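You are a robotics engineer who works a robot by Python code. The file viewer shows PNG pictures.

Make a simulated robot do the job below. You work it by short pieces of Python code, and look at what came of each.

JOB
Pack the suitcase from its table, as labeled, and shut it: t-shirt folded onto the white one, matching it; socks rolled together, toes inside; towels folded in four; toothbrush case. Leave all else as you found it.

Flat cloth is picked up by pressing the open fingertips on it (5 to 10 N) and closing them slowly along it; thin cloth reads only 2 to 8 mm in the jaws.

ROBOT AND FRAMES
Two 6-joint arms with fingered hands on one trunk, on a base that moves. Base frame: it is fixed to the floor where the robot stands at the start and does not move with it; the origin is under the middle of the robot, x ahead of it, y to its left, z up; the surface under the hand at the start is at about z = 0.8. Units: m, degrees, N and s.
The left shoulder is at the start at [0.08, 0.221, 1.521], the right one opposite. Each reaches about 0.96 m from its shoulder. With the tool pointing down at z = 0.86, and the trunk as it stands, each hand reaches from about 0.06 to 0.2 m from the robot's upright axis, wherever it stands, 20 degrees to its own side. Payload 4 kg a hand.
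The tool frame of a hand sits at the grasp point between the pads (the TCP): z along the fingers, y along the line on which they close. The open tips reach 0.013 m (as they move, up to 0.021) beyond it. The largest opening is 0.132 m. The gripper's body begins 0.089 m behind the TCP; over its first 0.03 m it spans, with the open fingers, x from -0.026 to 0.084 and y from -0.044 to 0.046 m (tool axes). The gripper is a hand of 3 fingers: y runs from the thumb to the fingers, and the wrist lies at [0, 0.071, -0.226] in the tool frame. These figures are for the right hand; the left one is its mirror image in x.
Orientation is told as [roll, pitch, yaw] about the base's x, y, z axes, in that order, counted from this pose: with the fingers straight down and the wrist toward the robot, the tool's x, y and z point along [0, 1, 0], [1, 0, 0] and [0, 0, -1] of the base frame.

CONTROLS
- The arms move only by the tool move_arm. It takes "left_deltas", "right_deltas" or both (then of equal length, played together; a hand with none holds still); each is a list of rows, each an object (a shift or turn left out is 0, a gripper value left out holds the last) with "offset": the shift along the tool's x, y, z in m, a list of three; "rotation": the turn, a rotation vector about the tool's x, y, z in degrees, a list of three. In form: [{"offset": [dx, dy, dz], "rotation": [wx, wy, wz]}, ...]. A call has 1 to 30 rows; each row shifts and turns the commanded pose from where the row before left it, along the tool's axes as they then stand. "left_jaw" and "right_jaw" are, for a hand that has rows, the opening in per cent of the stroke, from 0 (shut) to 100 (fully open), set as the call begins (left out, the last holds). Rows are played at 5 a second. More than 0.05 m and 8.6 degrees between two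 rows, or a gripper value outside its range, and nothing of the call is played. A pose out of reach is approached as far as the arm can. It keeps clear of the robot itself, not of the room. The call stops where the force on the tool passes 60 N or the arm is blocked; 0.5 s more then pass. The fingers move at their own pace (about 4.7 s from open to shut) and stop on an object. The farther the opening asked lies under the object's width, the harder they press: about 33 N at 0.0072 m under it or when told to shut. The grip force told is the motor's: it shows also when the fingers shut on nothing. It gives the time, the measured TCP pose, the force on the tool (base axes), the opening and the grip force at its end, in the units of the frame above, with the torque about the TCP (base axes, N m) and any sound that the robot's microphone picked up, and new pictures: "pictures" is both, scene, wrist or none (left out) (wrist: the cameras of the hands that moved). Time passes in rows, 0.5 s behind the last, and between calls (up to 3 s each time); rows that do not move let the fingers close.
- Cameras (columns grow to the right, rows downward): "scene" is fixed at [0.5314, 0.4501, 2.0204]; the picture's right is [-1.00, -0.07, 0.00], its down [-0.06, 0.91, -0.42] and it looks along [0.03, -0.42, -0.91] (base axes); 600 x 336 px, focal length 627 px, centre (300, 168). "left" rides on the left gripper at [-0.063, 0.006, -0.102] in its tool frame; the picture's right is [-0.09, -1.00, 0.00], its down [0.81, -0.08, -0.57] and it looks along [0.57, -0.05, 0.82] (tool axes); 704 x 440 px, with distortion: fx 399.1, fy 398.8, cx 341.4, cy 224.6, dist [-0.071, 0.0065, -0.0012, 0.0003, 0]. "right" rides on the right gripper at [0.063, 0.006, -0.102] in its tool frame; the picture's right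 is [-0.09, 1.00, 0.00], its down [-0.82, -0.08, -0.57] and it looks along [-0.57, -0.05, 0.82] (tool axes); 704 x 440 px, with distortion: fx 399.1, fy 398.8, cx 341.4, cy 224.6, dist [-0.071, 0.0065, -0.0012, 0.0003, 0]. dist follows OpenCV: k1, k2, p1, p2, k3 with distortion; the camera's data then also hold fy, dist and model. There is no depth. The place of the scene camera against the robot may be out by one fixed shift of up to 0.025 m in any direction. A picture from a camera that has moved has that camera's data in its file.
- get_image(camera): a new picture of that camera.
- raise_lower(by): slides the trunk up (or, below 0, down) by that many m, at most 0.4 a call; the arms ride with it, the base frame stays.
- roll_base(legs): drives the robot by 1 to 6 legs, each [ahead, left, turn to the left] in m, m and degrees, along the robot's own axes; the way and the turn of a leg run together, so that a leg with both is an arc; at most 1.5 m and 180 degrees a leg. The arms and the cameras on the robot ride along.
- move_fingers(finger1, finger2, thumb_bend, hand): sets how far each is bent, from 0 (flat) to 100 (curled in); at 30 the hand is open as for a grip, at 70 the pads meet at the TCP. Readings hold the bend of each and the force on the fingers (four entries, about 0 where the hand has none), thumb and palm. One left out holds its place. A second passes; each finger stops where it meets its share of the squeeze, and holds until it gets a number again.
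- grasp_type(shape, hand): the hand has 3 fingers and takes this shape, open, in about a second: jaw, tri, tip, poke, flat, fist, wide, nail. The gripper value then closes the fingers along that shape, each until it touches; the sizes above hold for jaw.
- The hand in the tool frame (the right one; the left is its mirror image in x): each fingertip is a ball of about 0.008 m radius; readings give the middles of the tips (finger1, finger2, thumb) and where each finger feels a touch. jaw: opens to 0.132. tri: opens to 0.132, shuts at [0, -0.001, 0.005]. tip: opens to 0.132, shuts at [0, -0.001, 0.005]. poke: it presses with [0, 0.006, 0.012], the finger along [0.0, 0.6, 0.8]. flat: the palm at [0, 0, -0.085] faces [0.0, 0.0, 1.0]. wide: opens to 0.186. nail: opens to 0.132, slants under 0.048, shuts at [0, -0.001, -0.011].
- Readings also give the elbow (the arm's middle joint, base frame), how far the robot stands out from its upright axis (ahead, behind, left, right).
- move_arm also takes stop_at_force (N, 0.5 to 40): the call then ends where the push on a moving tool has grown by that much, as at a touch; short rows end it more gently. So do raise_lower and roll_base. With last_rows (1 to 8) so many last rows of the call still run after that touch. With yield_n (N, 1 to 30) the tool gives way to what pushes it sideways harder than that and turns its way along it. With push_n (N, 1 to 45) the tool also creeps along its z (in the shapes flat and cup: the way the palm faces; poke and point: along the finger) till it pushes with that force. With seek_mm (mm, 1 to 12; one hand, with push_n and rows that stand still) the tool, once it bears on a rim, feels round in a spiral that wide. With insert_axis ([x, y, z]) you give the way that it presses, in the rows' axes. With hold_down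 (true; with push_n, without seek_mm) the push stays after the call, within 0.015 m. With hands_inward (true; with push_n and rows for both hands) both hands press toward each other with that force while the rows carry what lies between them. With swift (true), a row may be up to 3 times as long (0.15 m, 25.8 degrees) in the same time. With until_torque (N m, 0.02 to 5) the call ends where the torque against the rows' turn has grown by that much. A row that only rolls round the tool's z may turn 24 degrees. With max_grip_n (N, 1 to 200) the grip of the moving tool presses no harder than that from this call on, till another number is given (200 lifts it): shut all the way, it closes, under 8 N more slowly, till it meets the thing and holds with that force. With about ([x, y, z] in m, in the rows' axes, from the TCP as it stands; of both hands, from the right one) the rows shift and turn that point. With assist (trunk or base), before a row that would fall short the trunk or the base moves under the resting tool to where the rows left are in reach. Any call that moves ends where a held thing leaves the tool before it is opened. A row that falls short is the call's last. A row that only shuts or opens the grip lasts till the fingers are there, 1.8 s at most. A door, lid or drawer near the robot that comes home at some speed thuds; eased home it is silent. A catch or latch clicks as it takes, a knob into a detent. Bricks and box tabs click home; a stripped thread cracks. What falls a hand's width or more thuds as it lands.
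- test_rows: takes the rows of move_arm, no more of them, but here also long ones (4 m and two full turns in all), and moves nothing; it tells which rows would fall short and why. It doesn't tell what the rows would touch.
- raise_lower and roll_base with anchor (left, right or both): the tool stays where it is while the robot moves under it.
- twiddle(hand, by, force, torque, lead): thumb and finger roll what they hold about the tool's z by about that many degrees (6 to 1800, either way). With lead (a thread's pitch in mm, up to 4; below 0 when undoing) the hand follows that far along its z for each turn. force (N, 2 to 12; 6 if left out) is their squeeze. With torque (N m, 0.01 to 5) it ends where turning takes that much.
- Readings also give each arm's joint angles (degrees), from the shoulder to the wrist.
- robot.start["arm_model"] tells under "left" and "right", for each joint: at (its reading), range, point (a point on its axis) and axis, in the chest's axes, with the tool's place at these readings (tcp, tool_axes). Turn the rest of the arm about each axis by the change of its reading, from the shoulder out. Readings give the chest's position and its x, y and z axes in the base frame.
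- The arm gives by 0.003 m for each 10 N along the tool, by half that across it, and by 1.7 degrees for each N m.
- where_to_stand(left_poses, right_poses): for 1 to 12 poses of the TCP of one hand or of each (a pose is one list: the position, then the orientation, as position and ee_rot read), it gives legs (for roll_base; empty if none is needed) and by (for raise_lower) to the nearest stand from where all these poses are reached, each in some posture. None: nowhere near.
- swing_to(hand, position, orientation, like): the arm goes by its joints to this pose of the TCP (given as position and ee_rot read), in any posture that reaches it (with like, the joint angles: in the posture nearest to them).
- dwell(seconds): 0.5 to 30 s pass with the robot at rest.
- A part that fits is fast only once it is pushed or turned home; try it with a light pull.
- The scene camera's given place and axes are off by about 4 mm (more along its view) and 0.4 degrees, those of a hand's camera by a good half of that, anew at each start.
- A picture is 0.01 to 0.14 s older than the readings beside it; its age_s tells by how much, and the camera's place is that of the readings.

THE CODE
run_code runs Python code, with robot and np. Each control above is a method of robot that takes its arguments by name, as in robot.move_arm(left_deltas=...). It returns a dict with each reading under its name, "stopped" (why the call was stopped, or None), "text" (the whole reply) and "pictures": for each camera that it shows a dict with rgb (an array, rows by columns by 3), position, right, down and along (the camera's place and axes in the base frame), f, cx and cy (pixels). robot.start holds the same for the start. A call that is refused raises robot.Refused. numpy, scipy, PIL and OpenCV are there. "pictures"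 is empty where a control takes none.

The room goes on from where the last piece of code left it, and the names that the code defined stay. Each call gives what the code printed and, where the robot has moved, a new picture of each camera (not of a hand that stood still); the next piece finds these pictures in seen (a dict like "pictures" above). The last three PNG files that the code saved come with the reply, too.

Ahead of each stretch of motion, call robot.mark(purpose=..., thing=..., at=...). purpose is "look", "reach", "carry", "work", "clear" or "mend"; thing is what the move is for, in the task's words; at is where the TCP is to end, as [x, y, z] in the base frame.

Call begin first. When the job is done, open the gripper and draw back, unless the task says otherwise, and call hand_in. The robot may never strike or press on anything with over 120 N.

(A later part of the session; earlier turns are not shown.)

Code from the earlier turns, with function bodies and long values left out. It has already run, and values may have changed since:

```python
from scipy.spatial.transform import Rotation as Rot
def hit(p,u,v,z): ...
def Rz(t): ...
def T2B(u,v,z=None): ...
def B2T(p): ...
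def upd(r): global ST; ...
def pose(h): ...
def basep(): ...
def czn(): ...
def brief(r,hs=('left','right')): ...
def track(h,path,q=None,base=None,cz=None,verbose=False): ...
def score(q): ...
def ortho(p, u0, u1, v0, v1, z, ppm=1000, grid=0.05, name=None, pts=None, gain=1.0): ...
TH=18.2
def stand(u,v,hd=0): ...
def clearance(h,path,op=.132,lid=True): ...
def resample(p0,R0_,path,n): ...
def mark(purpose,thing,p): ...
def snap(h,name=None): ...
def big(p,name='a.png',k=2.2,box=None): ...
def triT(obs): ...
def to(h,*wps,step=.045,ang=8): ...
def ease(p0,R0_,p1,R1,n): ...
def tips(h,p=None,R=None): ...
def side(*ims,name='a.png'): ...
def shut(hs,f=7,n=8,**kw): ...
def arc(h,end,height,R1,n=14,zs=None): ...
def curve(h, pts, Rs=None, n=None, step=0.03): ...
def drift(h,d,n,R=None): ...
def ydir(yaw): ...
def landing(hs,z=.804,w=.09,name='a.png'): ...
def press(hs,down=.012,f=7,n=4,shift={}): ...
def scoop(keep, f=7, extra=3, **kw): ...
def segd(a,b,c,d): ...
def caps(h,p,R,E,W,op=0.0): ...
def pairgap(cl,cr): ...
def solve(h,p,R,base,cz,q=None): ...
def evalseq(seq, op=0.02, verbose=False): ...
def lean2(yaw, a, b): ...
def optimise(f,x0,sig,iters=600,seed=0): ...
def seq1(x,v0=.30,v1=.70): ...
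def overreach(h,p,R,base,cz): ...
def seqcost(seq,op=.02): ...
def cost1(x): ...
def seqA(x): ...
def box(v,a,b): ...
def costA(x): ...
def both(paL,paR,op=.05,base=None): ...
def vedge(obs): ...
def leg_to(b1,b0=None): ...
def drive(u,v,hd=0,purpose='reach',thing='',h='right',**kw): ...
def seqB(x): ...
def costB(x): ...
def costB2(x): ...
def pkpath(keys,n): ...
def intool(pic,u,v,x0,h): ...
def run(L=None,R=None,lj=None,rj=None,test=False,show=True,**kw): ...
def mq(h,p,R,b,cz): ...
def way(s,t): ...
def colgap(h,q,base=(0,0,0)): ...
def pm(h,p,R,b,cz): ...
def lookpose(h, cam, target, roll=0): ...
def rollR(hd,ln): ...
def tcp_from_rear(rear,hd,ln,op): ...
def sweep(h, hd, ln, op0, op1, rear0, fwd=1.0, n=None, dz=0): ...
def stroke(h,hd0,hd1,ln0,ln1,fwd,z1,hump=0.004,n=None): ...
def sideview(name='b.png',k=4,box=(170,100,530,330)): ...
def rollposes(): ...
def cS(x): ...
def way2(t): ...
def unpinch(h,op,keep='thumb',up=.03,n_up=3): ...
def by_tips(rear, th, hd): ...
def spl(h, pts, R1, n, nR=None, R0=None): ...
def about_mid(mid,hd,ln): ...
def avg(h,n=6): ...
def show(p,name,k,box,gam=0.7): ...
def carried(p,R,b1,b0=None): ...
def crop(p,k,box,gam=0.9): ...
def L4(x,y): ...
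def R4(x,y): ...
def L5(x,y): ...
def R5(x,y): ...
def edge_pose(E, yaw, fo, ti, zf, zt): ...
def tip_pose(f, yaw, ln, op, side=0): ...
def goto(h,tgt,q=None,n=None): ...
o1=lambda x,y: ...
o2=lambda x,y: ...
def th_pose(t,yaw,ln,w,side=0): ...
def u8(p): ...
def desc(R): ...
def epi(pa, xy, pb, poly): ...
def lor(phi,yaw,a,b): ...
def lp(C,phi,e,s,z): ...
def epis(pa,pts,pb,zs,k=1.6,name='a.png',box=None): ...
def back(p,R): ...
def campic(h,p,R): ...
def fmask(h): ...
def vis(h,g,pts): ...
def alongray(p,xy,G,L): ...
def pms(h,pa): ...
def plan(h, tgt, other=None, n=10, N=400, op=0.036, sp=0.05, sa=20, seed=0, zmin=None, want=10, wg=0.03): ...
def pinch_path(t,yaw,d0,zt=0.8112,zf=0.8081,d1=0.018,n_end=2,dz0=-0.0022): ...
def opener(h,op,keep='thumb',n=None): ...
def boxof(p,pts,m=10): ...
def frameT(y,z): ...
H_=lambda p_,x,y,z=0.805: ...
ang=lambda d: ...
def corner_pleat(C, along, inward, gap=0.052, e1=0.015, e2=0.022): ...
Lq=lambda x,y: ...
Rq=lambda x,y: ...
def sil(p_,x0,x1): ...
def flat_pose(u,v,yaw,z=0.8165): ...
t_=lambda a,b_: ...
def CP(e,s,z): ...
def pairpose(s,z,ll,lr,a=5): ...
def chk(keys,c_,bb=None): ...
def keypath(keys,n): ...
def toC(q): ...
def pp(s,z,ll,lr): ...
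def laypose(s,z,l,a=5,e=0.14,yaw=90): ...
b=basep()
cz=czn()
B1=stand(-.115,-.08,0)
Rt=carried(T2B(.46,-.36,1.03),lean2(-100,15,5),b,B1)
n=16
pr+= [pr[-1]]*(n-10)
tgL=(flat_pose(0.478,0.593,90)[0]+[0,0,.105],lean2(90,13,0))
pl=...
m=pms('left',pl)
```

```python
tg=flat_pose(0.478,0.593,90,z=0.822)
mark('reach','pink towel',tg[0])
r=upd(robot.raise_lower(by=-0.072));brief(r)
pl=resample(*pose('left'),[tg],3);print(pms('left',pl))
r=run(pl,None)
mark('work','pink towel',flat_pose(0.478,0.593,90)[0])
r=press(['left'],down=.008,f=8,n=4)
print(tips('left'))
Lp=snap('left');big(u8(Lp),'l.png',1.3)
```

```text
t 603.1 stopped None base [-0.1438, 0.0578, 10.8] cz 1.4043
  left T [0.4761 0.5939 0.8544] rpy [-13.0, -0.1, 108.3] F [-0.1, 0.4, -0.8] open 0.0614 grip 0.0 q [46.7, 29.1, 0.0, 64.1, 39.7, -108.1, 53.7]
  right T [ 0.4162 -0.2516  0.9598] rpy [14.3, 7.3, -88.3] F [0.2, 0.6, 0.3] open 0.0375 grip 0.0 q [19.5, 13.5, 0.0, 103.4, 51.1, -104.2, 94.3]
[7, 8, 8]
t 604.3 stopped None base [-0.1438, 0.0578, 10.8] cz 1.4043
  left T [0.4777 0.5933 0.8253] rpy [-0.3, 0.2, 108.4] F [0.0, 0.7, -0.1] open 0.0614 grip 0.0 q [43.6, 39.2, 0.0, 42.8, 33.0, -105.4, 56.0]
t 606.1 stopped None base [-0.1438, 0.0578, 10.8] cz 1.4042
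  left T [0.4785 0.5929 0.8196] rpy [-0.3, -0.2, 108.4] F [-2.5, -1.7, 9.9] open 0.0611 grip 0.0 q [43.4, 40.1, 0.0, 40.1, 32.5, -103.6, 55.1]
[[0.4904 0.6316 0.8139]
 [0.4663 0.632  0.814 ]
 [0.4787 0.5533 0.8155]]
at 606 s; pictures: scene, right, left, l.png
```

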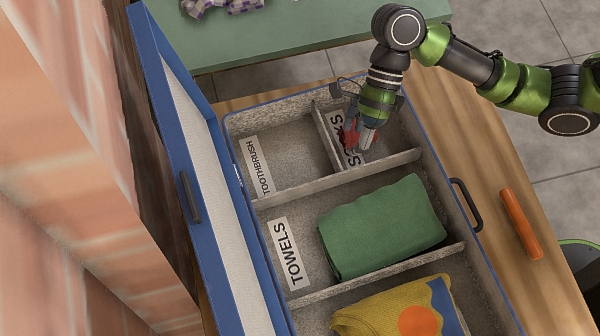

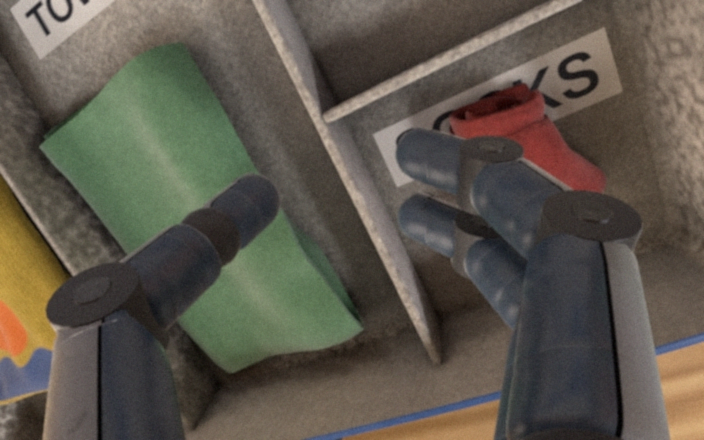

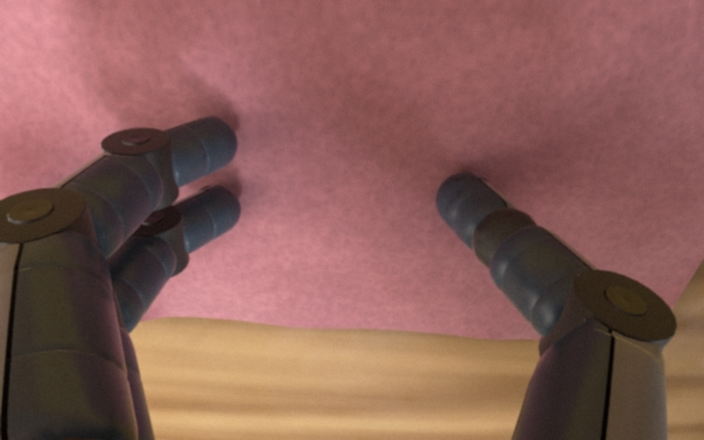

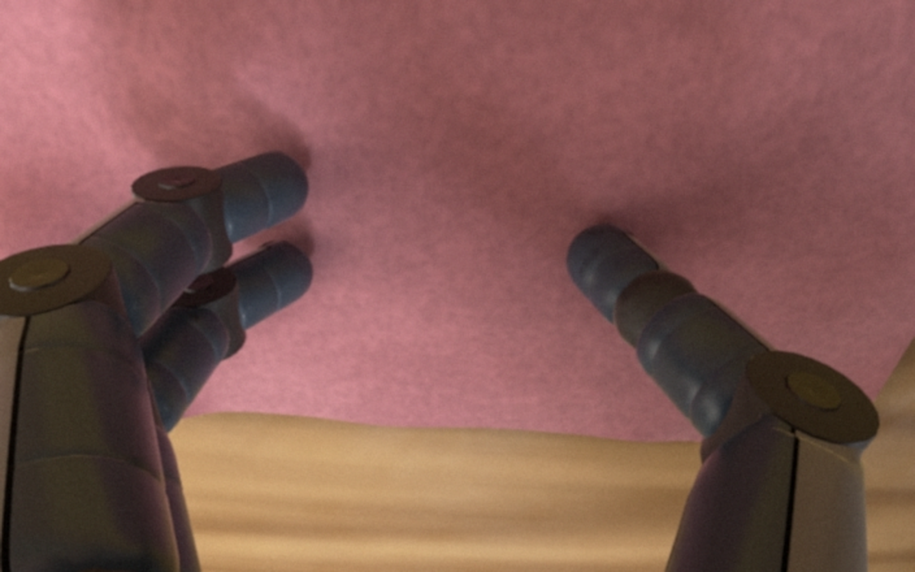

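```python
print({k:v for k,v in r.items() if k.startswith('left') and k not in('left_position',)})
```

```text
{'left_ee_rot': [-0.3, -0.2, 108.4], 'left_force': [-2.5, -1.7, 9.9], 'left_mean force': [-2.46, -1.56, 11.32], 'left_wrist_torque': [0.1, 0.09, 0.02], 'left_opening': 0.0611, 'left_grip_force': 0.0, 'left_shape': 'jaw', 'left_bend': [51.0, 51.0, 52.0], 'left_finger forces': [0.0, 0.0, 0.0, 0.0, 0.1, 0.1], 'left_fingertips': [[-0.012, 0.0386, 0.0059], [0.0121, 0.0391, 0.0057], [0.0, -0.0396, 0.004]], 'left_joint angles': [43.4, 40.1, 0.0, 40.1, 32.5, -103.6, 55.1], 'left_elbow': [0.052, 0.51, 1.142], "left joints allow a turn about the tool's z of": [20.0, -110.0]}
at 606 s; pictures: none, as the robot has not moved
```

```python
r=scoop({'left':None},f=8)
Lp=avg('left',2);big(u8(Lp),'l.png',1.4)
```

```text
t 612.3 stopped None base [-0.1438, 0.0578, 10.8] cz 1.4042
  left T [0.4788 0.5935 0.819 ] rpy [-0.4, -0.1, 108.4] F [-1.3, 0.6, 7.4] open 0.0093 grip 20.0 q [43.5, 40.1, 0.0, 40.0, 32.6, -103.6, 54.9]
   [[-0.0116, 0.011, 0.0047], [0.012, 0.0113, 0.0049], [-0.0004, -0.0108, 0.0031]]
at 612 s; pictures: scene, left, l.png
```

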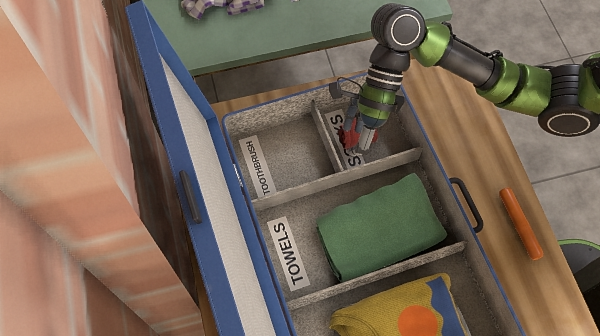

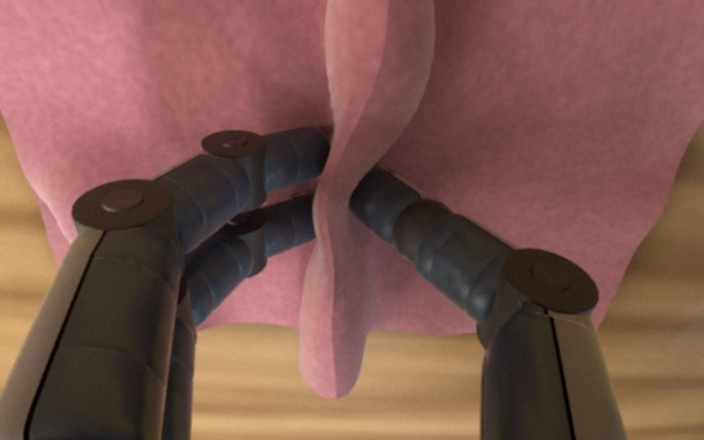

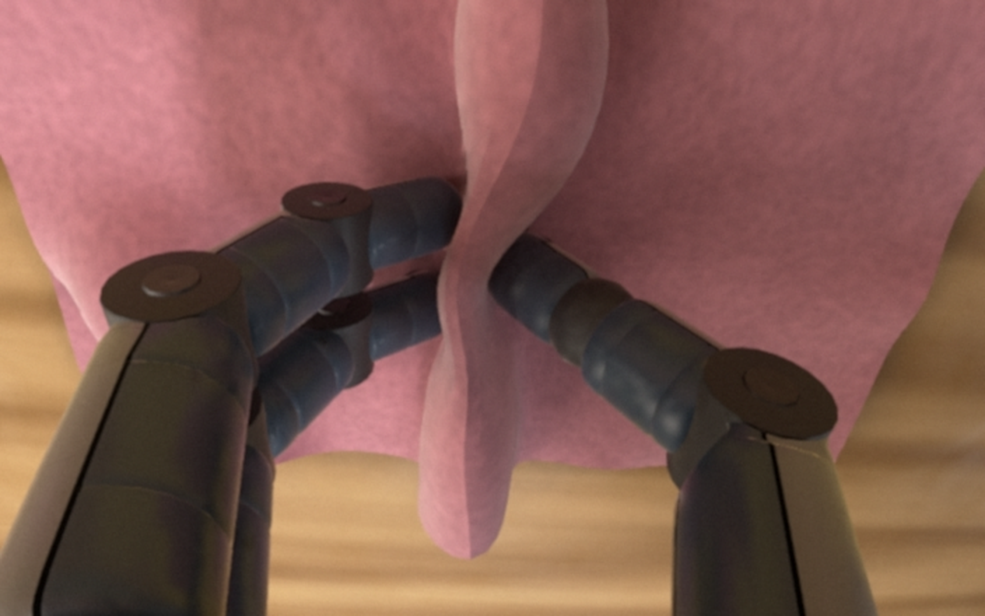

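```python
mark('work','pink towel',pose('left')[0]+[0,0,.096])
r=upd(robot.raise_lower(by=0.096));brief(r)
Lp=avg('left',2);big(u8(Lp),'l.png',1.4)
```

```text
t 614.0 stopped None base [-0.1438, 0.0578, 10.8] cz 1.5005
  left T [0.4778 0.5928 0.9104] rpy [-0.1, 0.1, 108.4] F [-0.4, -0.2, -0.9] open 0.0093 grip 20.0 q [43.5, 40.3, 0.0, 38.8, 32.5, -103.0, 54.6]
  right T [ 0.416  -0.2515  1.0547] rpy [14.3, 7.3, -88.3] F [0.5, 1.0, 0.0] open 0.0375 grip 0.0 q [19.5, 13.4, 0.0, 103.2, 51.1, -104.0, 94.2]
at 614 s; pictures: scene, right, left, l.png
```

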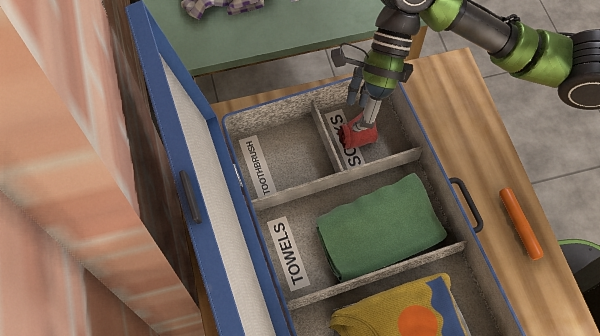

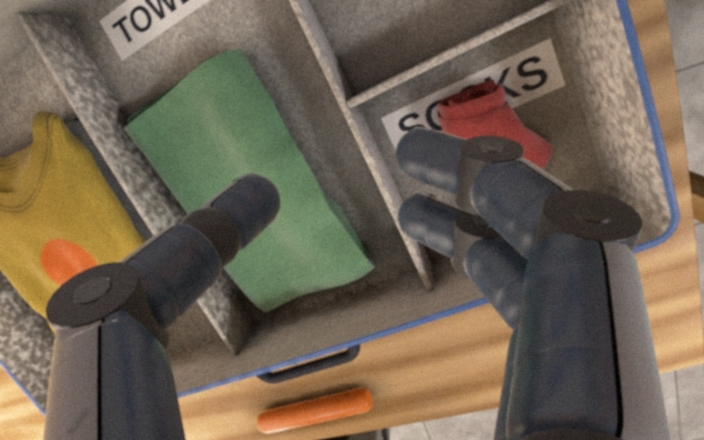

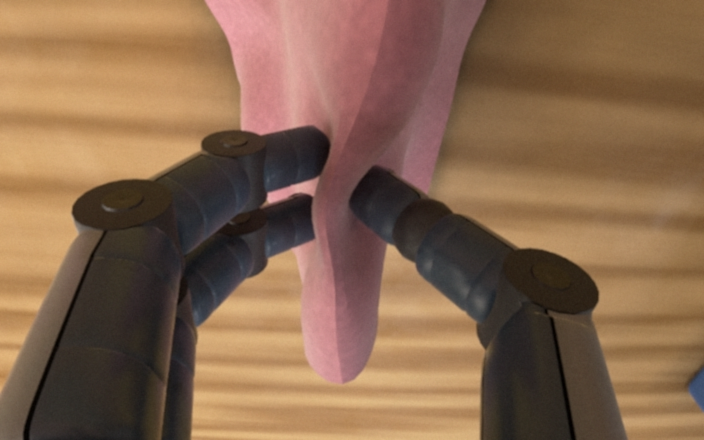

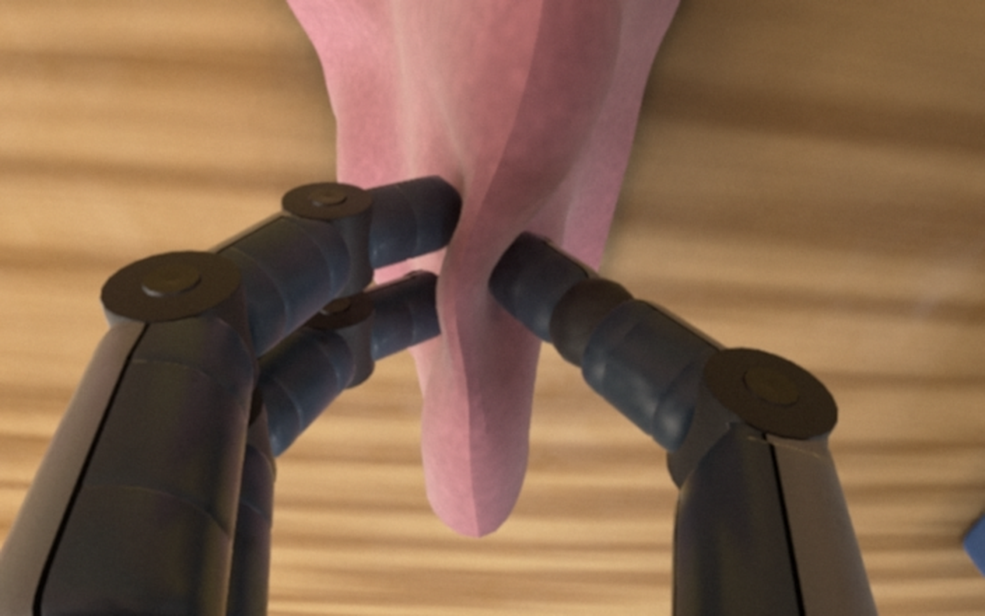

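```python
b=basep();cz=czn()
Lt=carried(*laypose(0.27,1.03,0,a=8,e=0.145),b,B1)
print(B2T(Lt[0]))
n=14
pl=spl('left',[(0.455,0.50,0.985),(0.425,0.33,1.035),B2T(Lt[0])],Lt[1],n)
pl=[(p,Rot.from_rotvec(Rz(TH)@np.array([0,-1,0])*np.radians(10*np.sin(np.pi*((i+1)/n)**.7))).as_matrix()@R) for i,(p,R) in enumerate(pl)]
pr=[pose('right')]*n
m=pms('left',pl);print(m,both(pl,pr,.04),clearance('left',pl,.02));print([np.round(B2T(p),3).tolist() for p,R in pl])
```

```text
[0.3935 0.1529 1.03  ]
[7, 5, 3, 2, 1, 1, 2, 3, 4, 6, 8, 10, 13, 15] [0.535, 0.511, 0.491, 0.473, 0.456, 0.44, 0.426, 0.414, 0.404, 0.395, 0.377, 0.342, 0.307, 0.273] {'wall': 0.248, 'lid': 0.166, 'case': 0.124, 'table': 0.115}
[[0.472, 0.573, 0.93], [0.467, 0.551, 0.949], [0.461, 0.528, 0.967], [0.455, 0.502, 0.984], [0.45, 0.472, 0.999], [0.444, 0.439, 1.011], [0.438, 0.404, 1.022], [0.431, 0.368, 1.03], [0.425, 0.331, 1.035], [0.419, 0.295, 1.037], [0.413, 0.259, 1.038], [0.406, 0.223, 1.036], [0.4, 0.188, 1.033], [0.393, 0.153, 1.03]]
at 614 s; pictures: none, as the robot has not moved
```

```python
pl=spl('left',[(0.455,0.50,0.98),(0.425,0.33,1.03),B2T(Lt[0])],Lt[1],n)
pl=[(p,Rot.from_rotvec(Rz(TH)@np.array([10,-15,0])*np.radians(np.sin(np.pi*((i+1)/n)**.7))).as_matrix()@R) for i,(p,R) in enumerate(pl)]
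m=pms('left',pl);print(m,both(pl,pr,.04),clearance('left',pl,.02))
if min(m)>=6:
    mark('carry','pink towel',pl[-1][0]);r=run(pl,None)
    S=avg('scene',3);show(S,'s.png',4,(250,150,520,336));Rp=snap('right');big(u8(Rp),'r.png',1.3);Lp=snap('left');big(u8(Lp),'l.png',1.3)
```

```text
[9, 9, 8, 8, 8, 8, 8, 8, 8, 9, 10, 12, 13, 15] [0.516, 0.486, 0.464, 0.446, 0.431, 0.419, 0.409, 0.401, 0.395, 0.39, 0.374, 0.34, 0.306, 0.273] {'wall': 0.253, 'lid': 0.171, 'case': 0.124, 'table': 0.113}
t 618.3 stopped None base [-0.1438, 0.0578, 10.8] cz 1.5004
  left T [0.3935 0.1533 1.0322] rpy [-8.0, -0.1, 105.8] F [0.1, -0.1, -0.7] open 0.009 grip 20.2 q [-5.3, 3.7, 0.0, 114.4, 38.4, -99.4, 110.2]
at 619 s; pictures: scene, left, s.png, r.png, l.png
```

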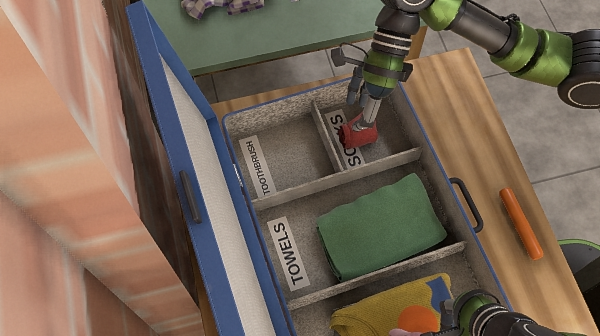

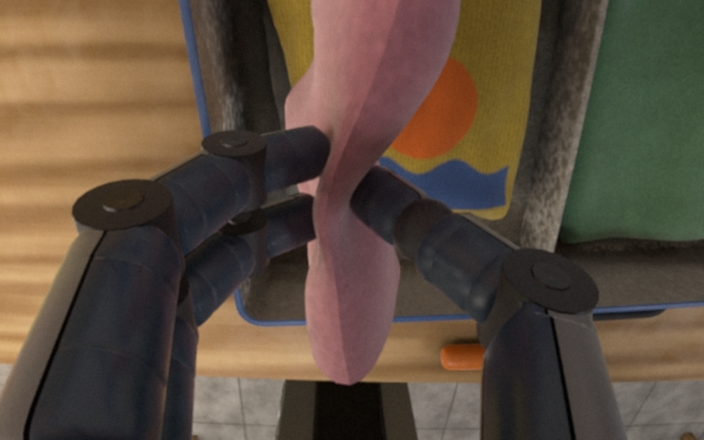

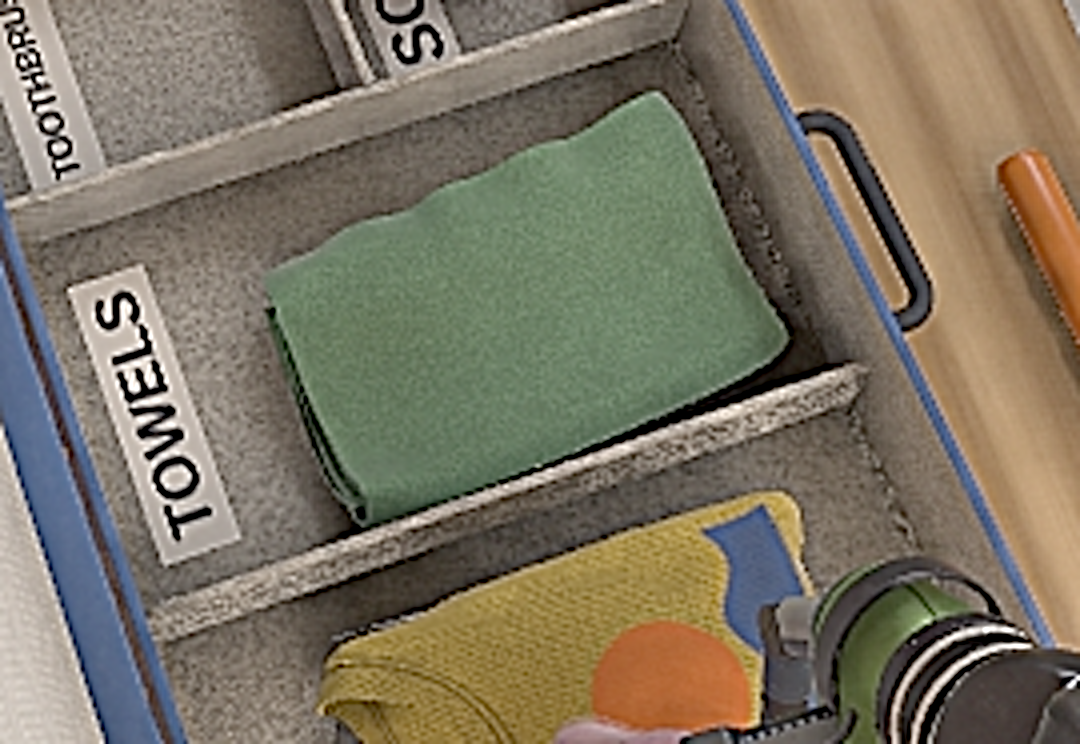

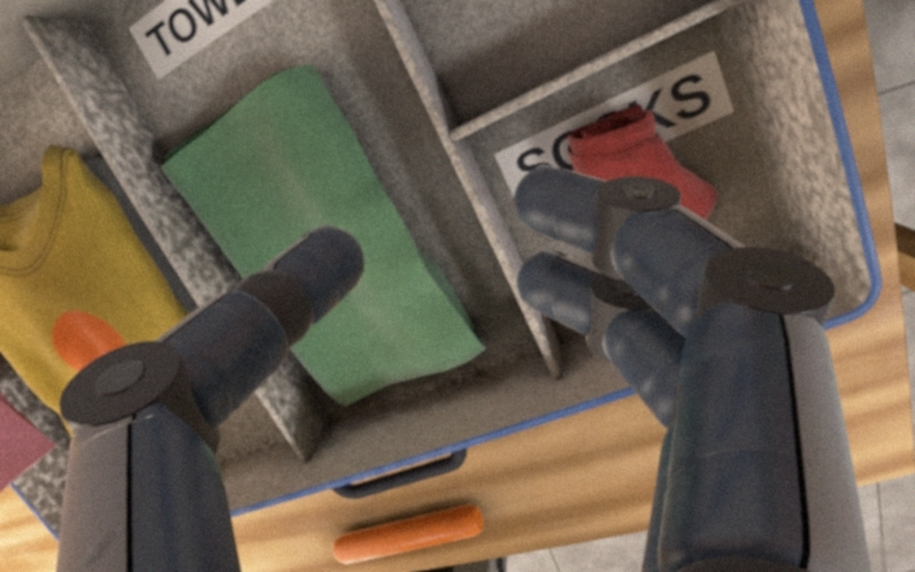

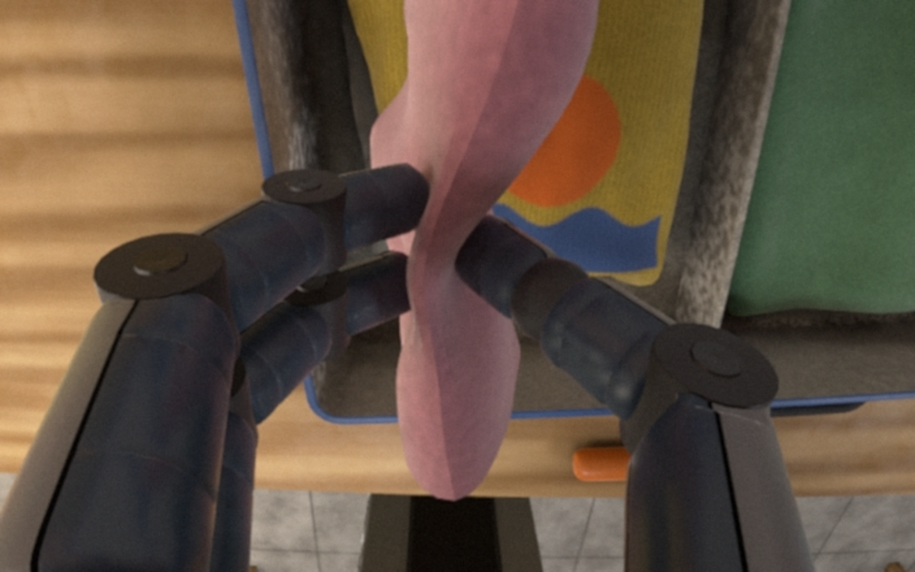

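```python
r=drive(-.115,-.08,0,'carry','pink towel','left')
b=basep();cz=czn()
S=avg('scene',3);show(S,'s.png',4,(250,150,520,336));Rp=avg('right',2);big(u8(Rp),'r.png',1.5);Lp=snap('left');big(u8(Lp),'l.png',1.3)
print(toC(B2T(pose('left')[0])))
```

```text
t 621.7 stopped None base [-0.084, -0.1118, 18.6] cz 1.5004
  left T [0.3848 0.0405 1.032 ] rpy [-8.0, 0.0, 113.2] F [0.0, 0.1, 0.2] open 0.009 grip 20.0 q [-5.3, 3.7, 0.0, 114.5, 38.4, -99.5, 110.1]
  right T [ 0.4606 -0.3586  1.055 ] rpy [14.3, 7.3, -80.8] F [0.3, 0.1, 0.3] open 0.0375 grip 0.0 q [19.4, 13.4, 0.0, 103.3, 51.1, -104.0, 94.2]
  base T [-0.1147 -0.08  ] 0.4
[0.144 0.272 1.032]
at 623 s; pictures: scene, right, left, s.png, r.png, l.png
```

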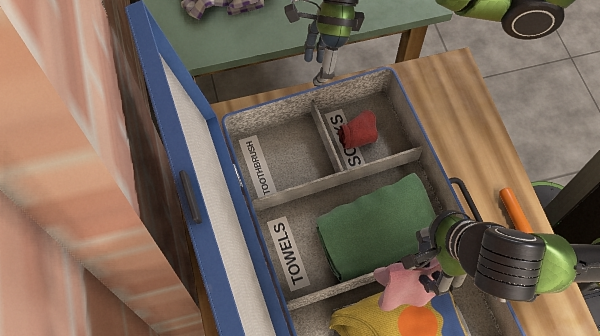

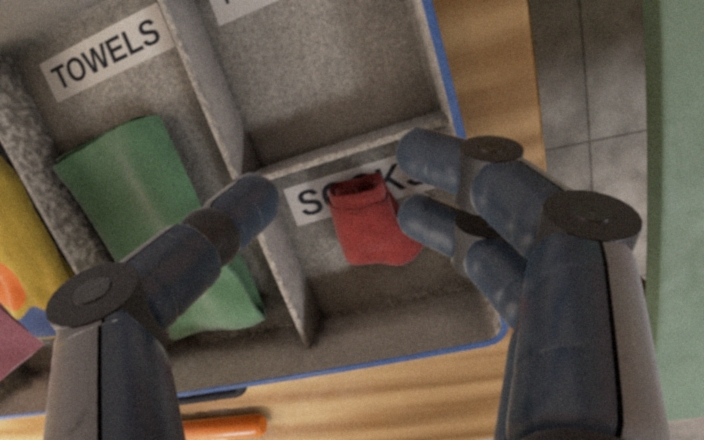

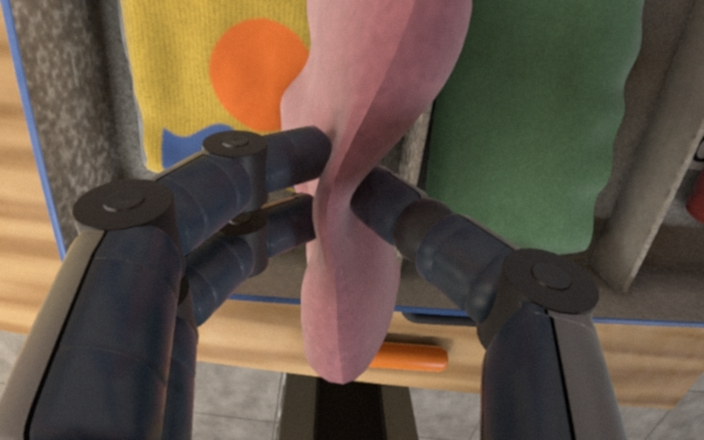

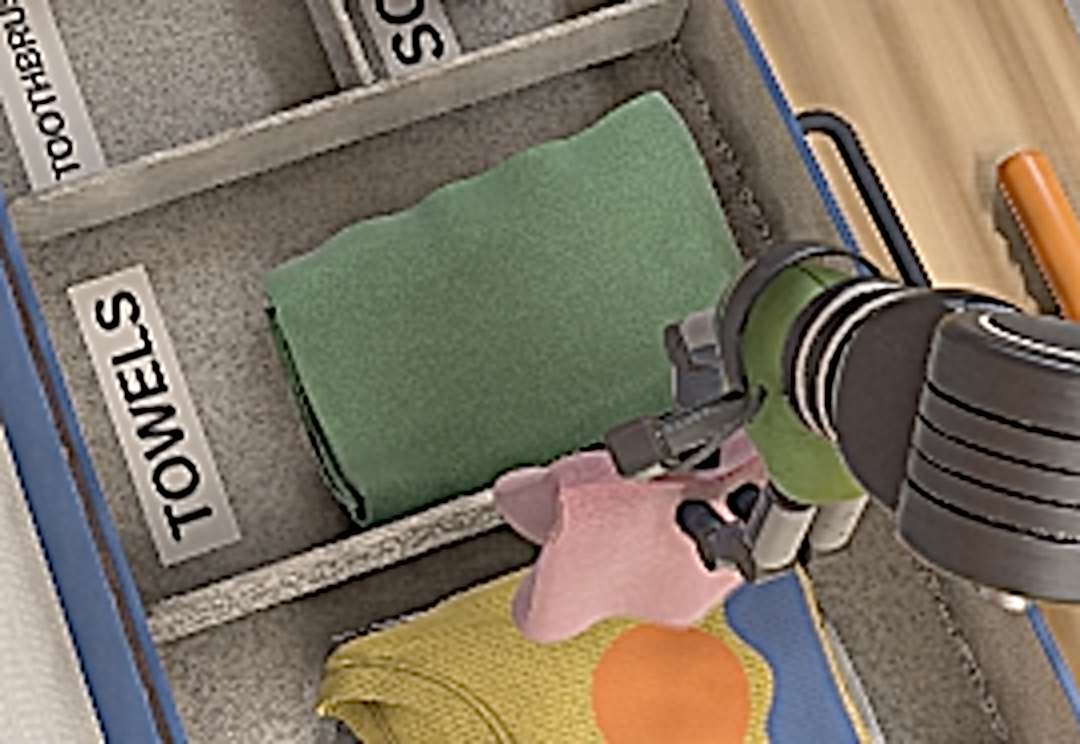

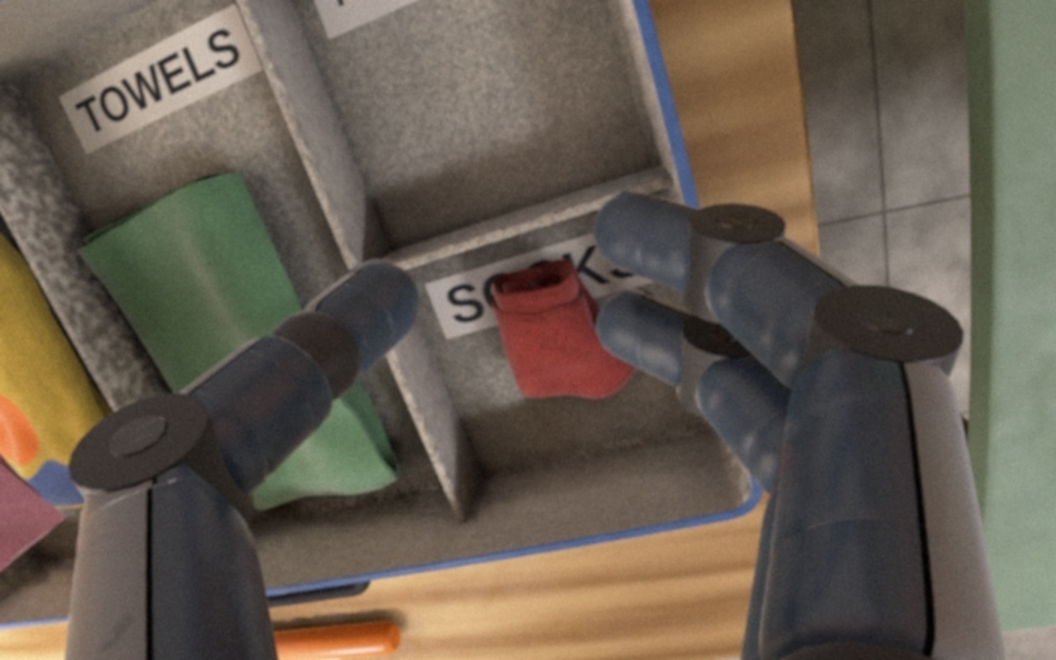

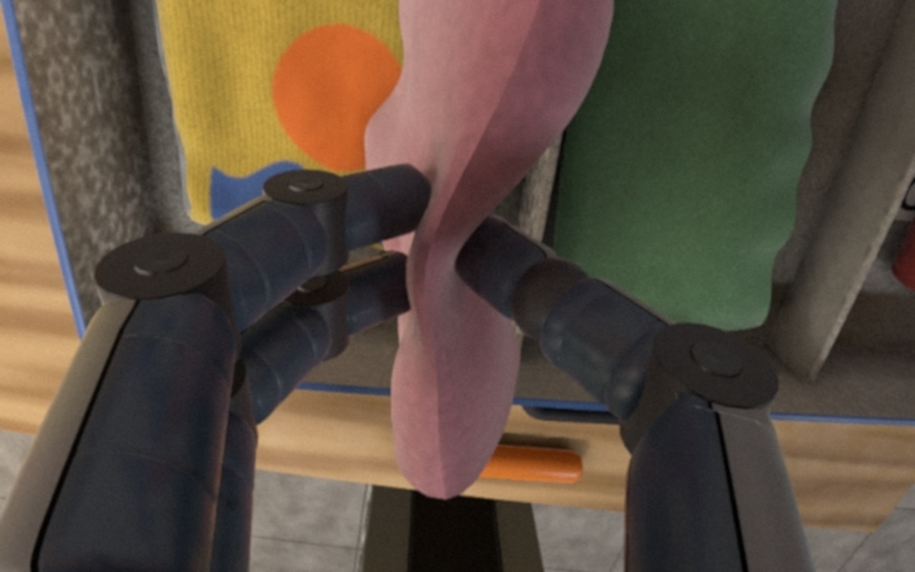

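```python
def sp(x,y): return 250+x/4,150+y/4
for nm,(x,y) in dict(Rfar=(495,490),Lfar=(530,635),Lmid=(690,625),crease_far=(562,485)).items():
    print(nm,[np.round(toC(B2T(hit(S,*sp(x,y),z))),3).tolist() for z in(.915,.93,1.04)])
for nm,(x,y) in dict(g1=(268,275),g2=(655,90),g3=(790,345),g4=(365,520),div0=(150,615),div1=(860,368),rdiv0=(5,205),rdiv1=(660,0)).items():
    print(nm,[np.round(toC(B2T(hit(S,*sp(x,y),z))),3).tolist() for z in((.825,) if nm[0]=='g' else (.858,))])
print([np.round(toC(B2T(hit(Rp,42,343,z))),3).tolist() for z in(.90,.915,.93)])
ortho(u8(S),0.2,0.62,-0.28,0.15,0.925,2200,.05,'o.png',pts=[B2T(pose('left')[0])])
```

```text
Rfar [[0.197, 0.226, 0.915], [0.2, 0.229, 0.93], [0.222, 0.254, 1.04]]
Lfar [[0.207, 0.292, 0.915], [0.21, 0.294, 0.93], [0.231, 0.312, 1.04]]
Lmid [[0.139, 0.311, 0.915], [0.142, 0.313, 0.93], [0.171, 0.329, 1.04]]
crease_far [[0.167, 0.234, 0.915], [0.171, 0.237, 0.93], [0.196, 0.261, 1.04]]
g1 [[0.245, 0.065, 0.825]]
g2 [[0.019, 0.035, 0.825]]
g3 [[0.011, 0.186, 0.825]]
g4 [[0.244, 0.199, 0.825]]
div0 [[0.359, 0.216, 0.858]]
div1 [[-0.005, 0.216, 0.858]]
rdiv0 [[0.361, -0.002, 0.858]]
rdiv1 [[0.007, 0.001, 0.858]]
[[0.089, 0.255, 0.9], [0.096, 0.231, 0.915], [0.103, 0.208, 0.93]]
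at 623 s; pictures: o.png
```

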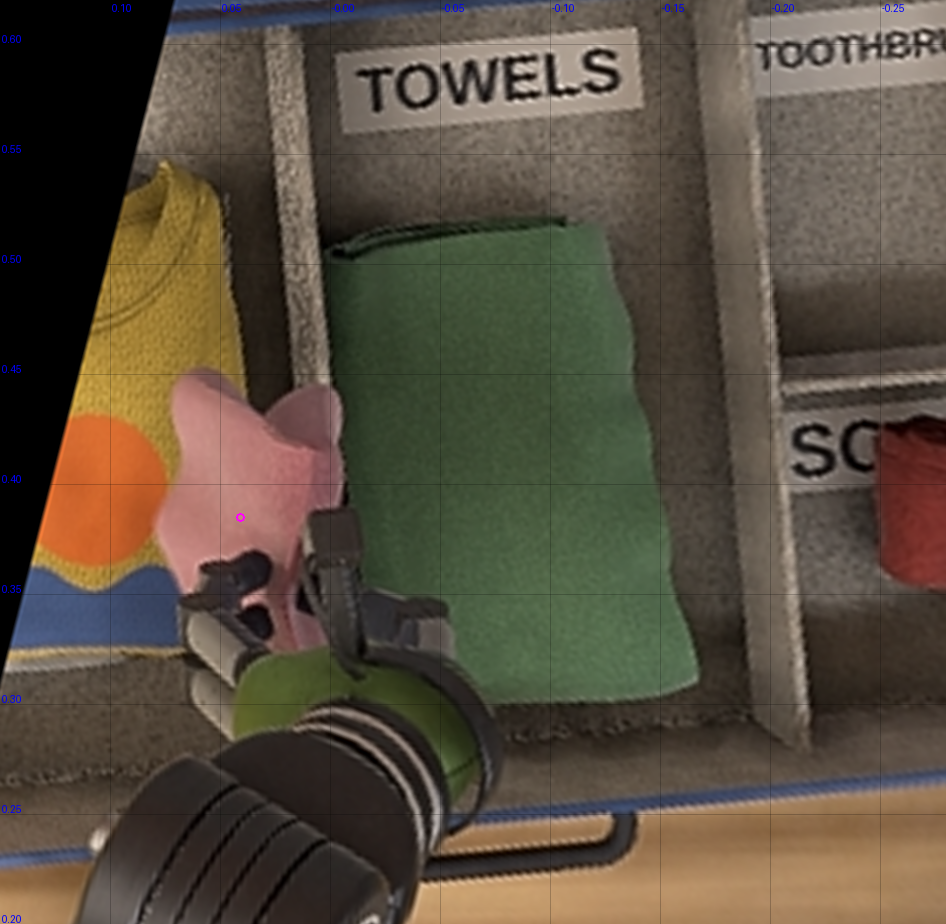

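```python
KS=[(0.24,0.985,10,6,.142),(0.205,0.955,18,4,.138),(0.165,0.925,24,2,.135),(0.125,0.896,26,1,.133),(0.097,0.874,25,0,.132),(0.080,0.860,23,0,.132)]
G=[laypose(*k) for k in KS]
pl=curve('left',[B2T(g[0]) for g in G],[g[1] for g in G],n=18)
print(pms('left',pl),both(pl,[pose('right')]*len(pl),.04),track('left',pl),clearance('left',pl,.02))
print([np.round(toC(B2T(p)),3).tolist() for p,R in pl])
```

```text
[16, 18, 19, 20, 21, 22, 23, 24, 25, 26, 28, 29, 31, 33, 35, 37, 32, 27] [0.268, 0.261, 0.255, 0.245, 0.228, 0.21, 0.193, 0.177, 0.163, 0.148, 0.136, 0.126, 0.116, 0.105, 0.097, 0.09, 0.084, 0.08] {'margin': np.float64(17.0), 'jump': np.float64(4.0), 'umax': np.float64(0.47), 'q': array([-37.,  26.,  56.,  13., -71., 128.])} {'wall': 0.296, 'lid': 0.166, 'case': -0.02, 'table': 0.039}
[[0.144, 0.265, 1.019], [0.143, 0.257, 1.007], [0.143, 0.249, 0.995], [0.142, 0.239, 0.984], [0.141, 0.229, 0.974], [0.139, 0.218, 0.965], [0.138, 0.207, 0.956], [0.137, 0.195, 0.947], [0.136, 0.184, 0.939], [0.135, 0.172, 0.93], [0.135, 0.16, 0.922], [0.134, 0.149, 0.913], [0.134, 0.137, 0.905], [0.133, 0.125, 0.896], [0.133, 0.114, 0.887], [0.132, 0.102, 0.878], [0.132, 0.091, 0.869], [0.132, 0.08, 0.86]]
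at 623 s; pictures: none, as the robot has not moved
```

```python
mark('carry','pink towel',pl[-1][0]);r=run(pl,None)
S=avg('scene',3);show(S,'s.png',4,(250,130,520,336));Rp=avg('right',2);big(u8(Rp),'r.png',1.5);Lp=snap('left');big(u8(Lp),'l.png',1.3)
```

```text
t 627.4 stopped None base [-0.084, -0.1117, 18.6] cz 1.5004
  left T [ 0.3896 -0.1523  0.8598] rpy [0.0, -23.2, 113.3] F [0.4, 0.7, 1.2] open 0.009 grip 19.8 q [-37.0, 25.4, 0.0, 57.2, 13.1, -71.5, 128.8]
at 627 s; pictures: scene, left, s.png, r.png, l.png
```

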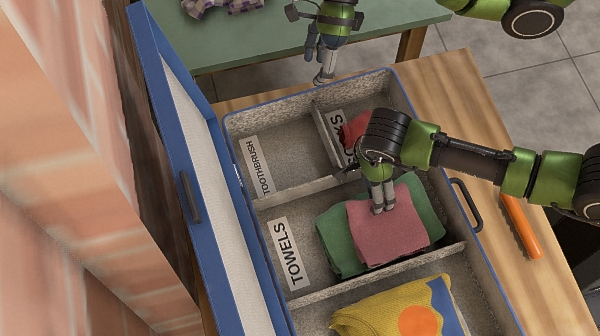

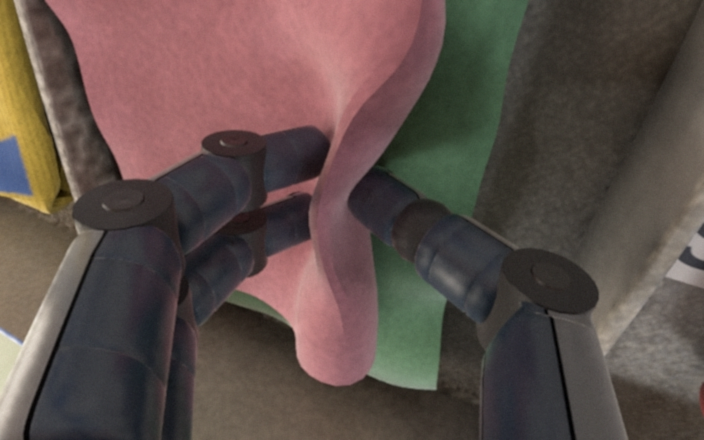

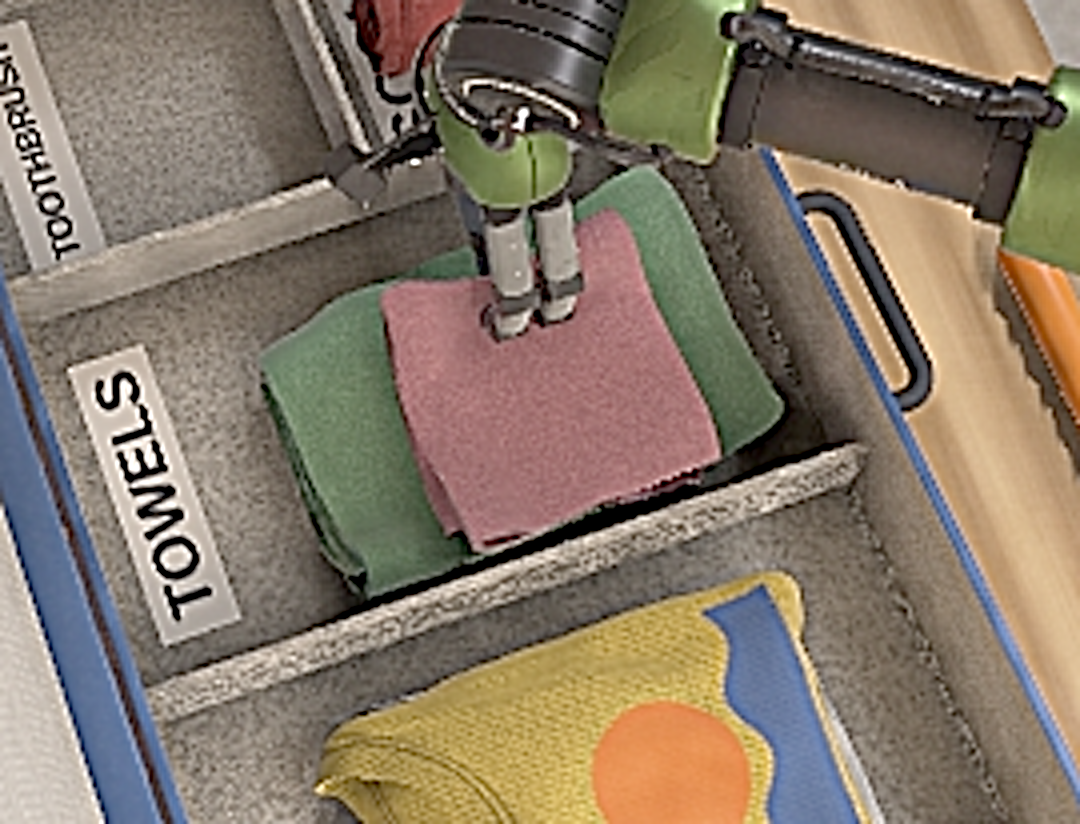

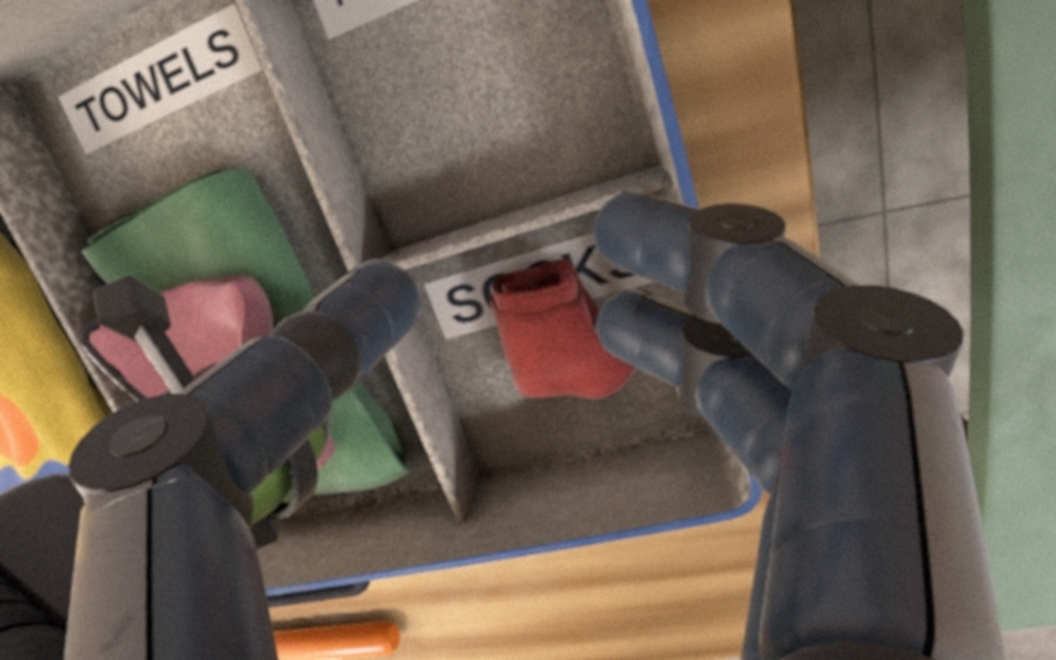

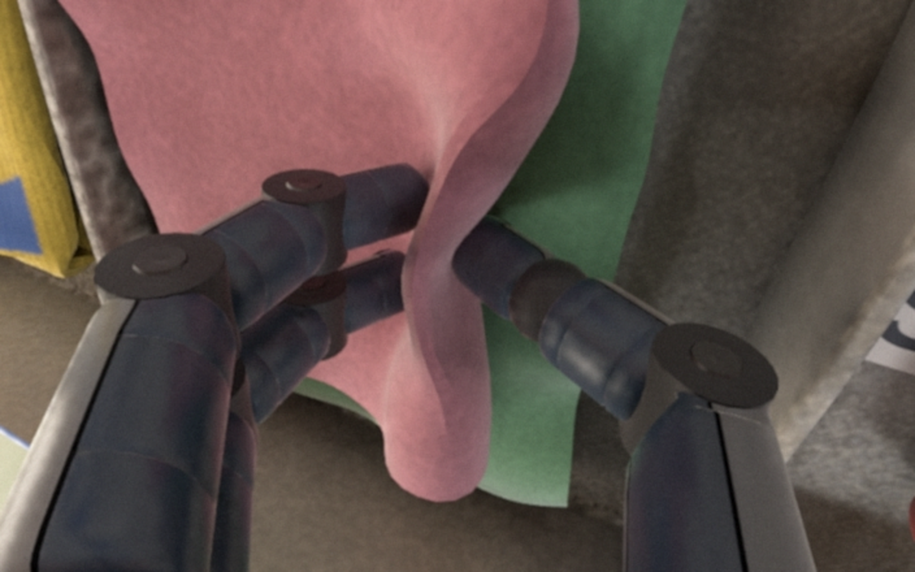

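```python
ks=[(0.0795,0.862,23),(0.079,0.864,22),(0.078,0.866,21),(0.077,0.868,20),(0.076,0.870,19),(0.072,0.875,17),(0.065,0.884,14),(0.057,0.897,11),(0.053,0.913,8),(0.055,0.93,5)]
pl=[laypose(s,z,l,0,.132) for s,z,l in ks]
print(pms('left',pl),both(pl,[pose('right')]*len(pl),.04))
mark('clear','pink towel',pl[-1][0]);r=run(pl,None,lj=30)
S=avg('scene',3);show(S,'s.png',4,(250,130,520,336));Rp=avg('right',2);big(u8(Rp),'r.png',1.5);Lp=avg('left',2);big(u8(Lp),'l.png',1.3)
```

```text
[27, 29, 31, 33, 35, 38, 42, 42, 40, 39] [0.08, 0.083, 0.084, 0.085, 0.087, 0.087, 0.085, 0.079, 0.076, 0.081]
t 630.0 stopped None base [-0.084, -0.1117, 18.6] cz 1.5004
  left T [ 0.3914 -0.1773  0.9302] rpy [0.0, -5.1, 113.2] F [-0.2, 0.0, -0.9] open 0.04 grip 0.1 q [-32.8, 18.3, 0.0, 79.1, 27.8, -75.9, 125.8]
at 630 s; pictures: scene, left, s.png, r.png, l.png
```

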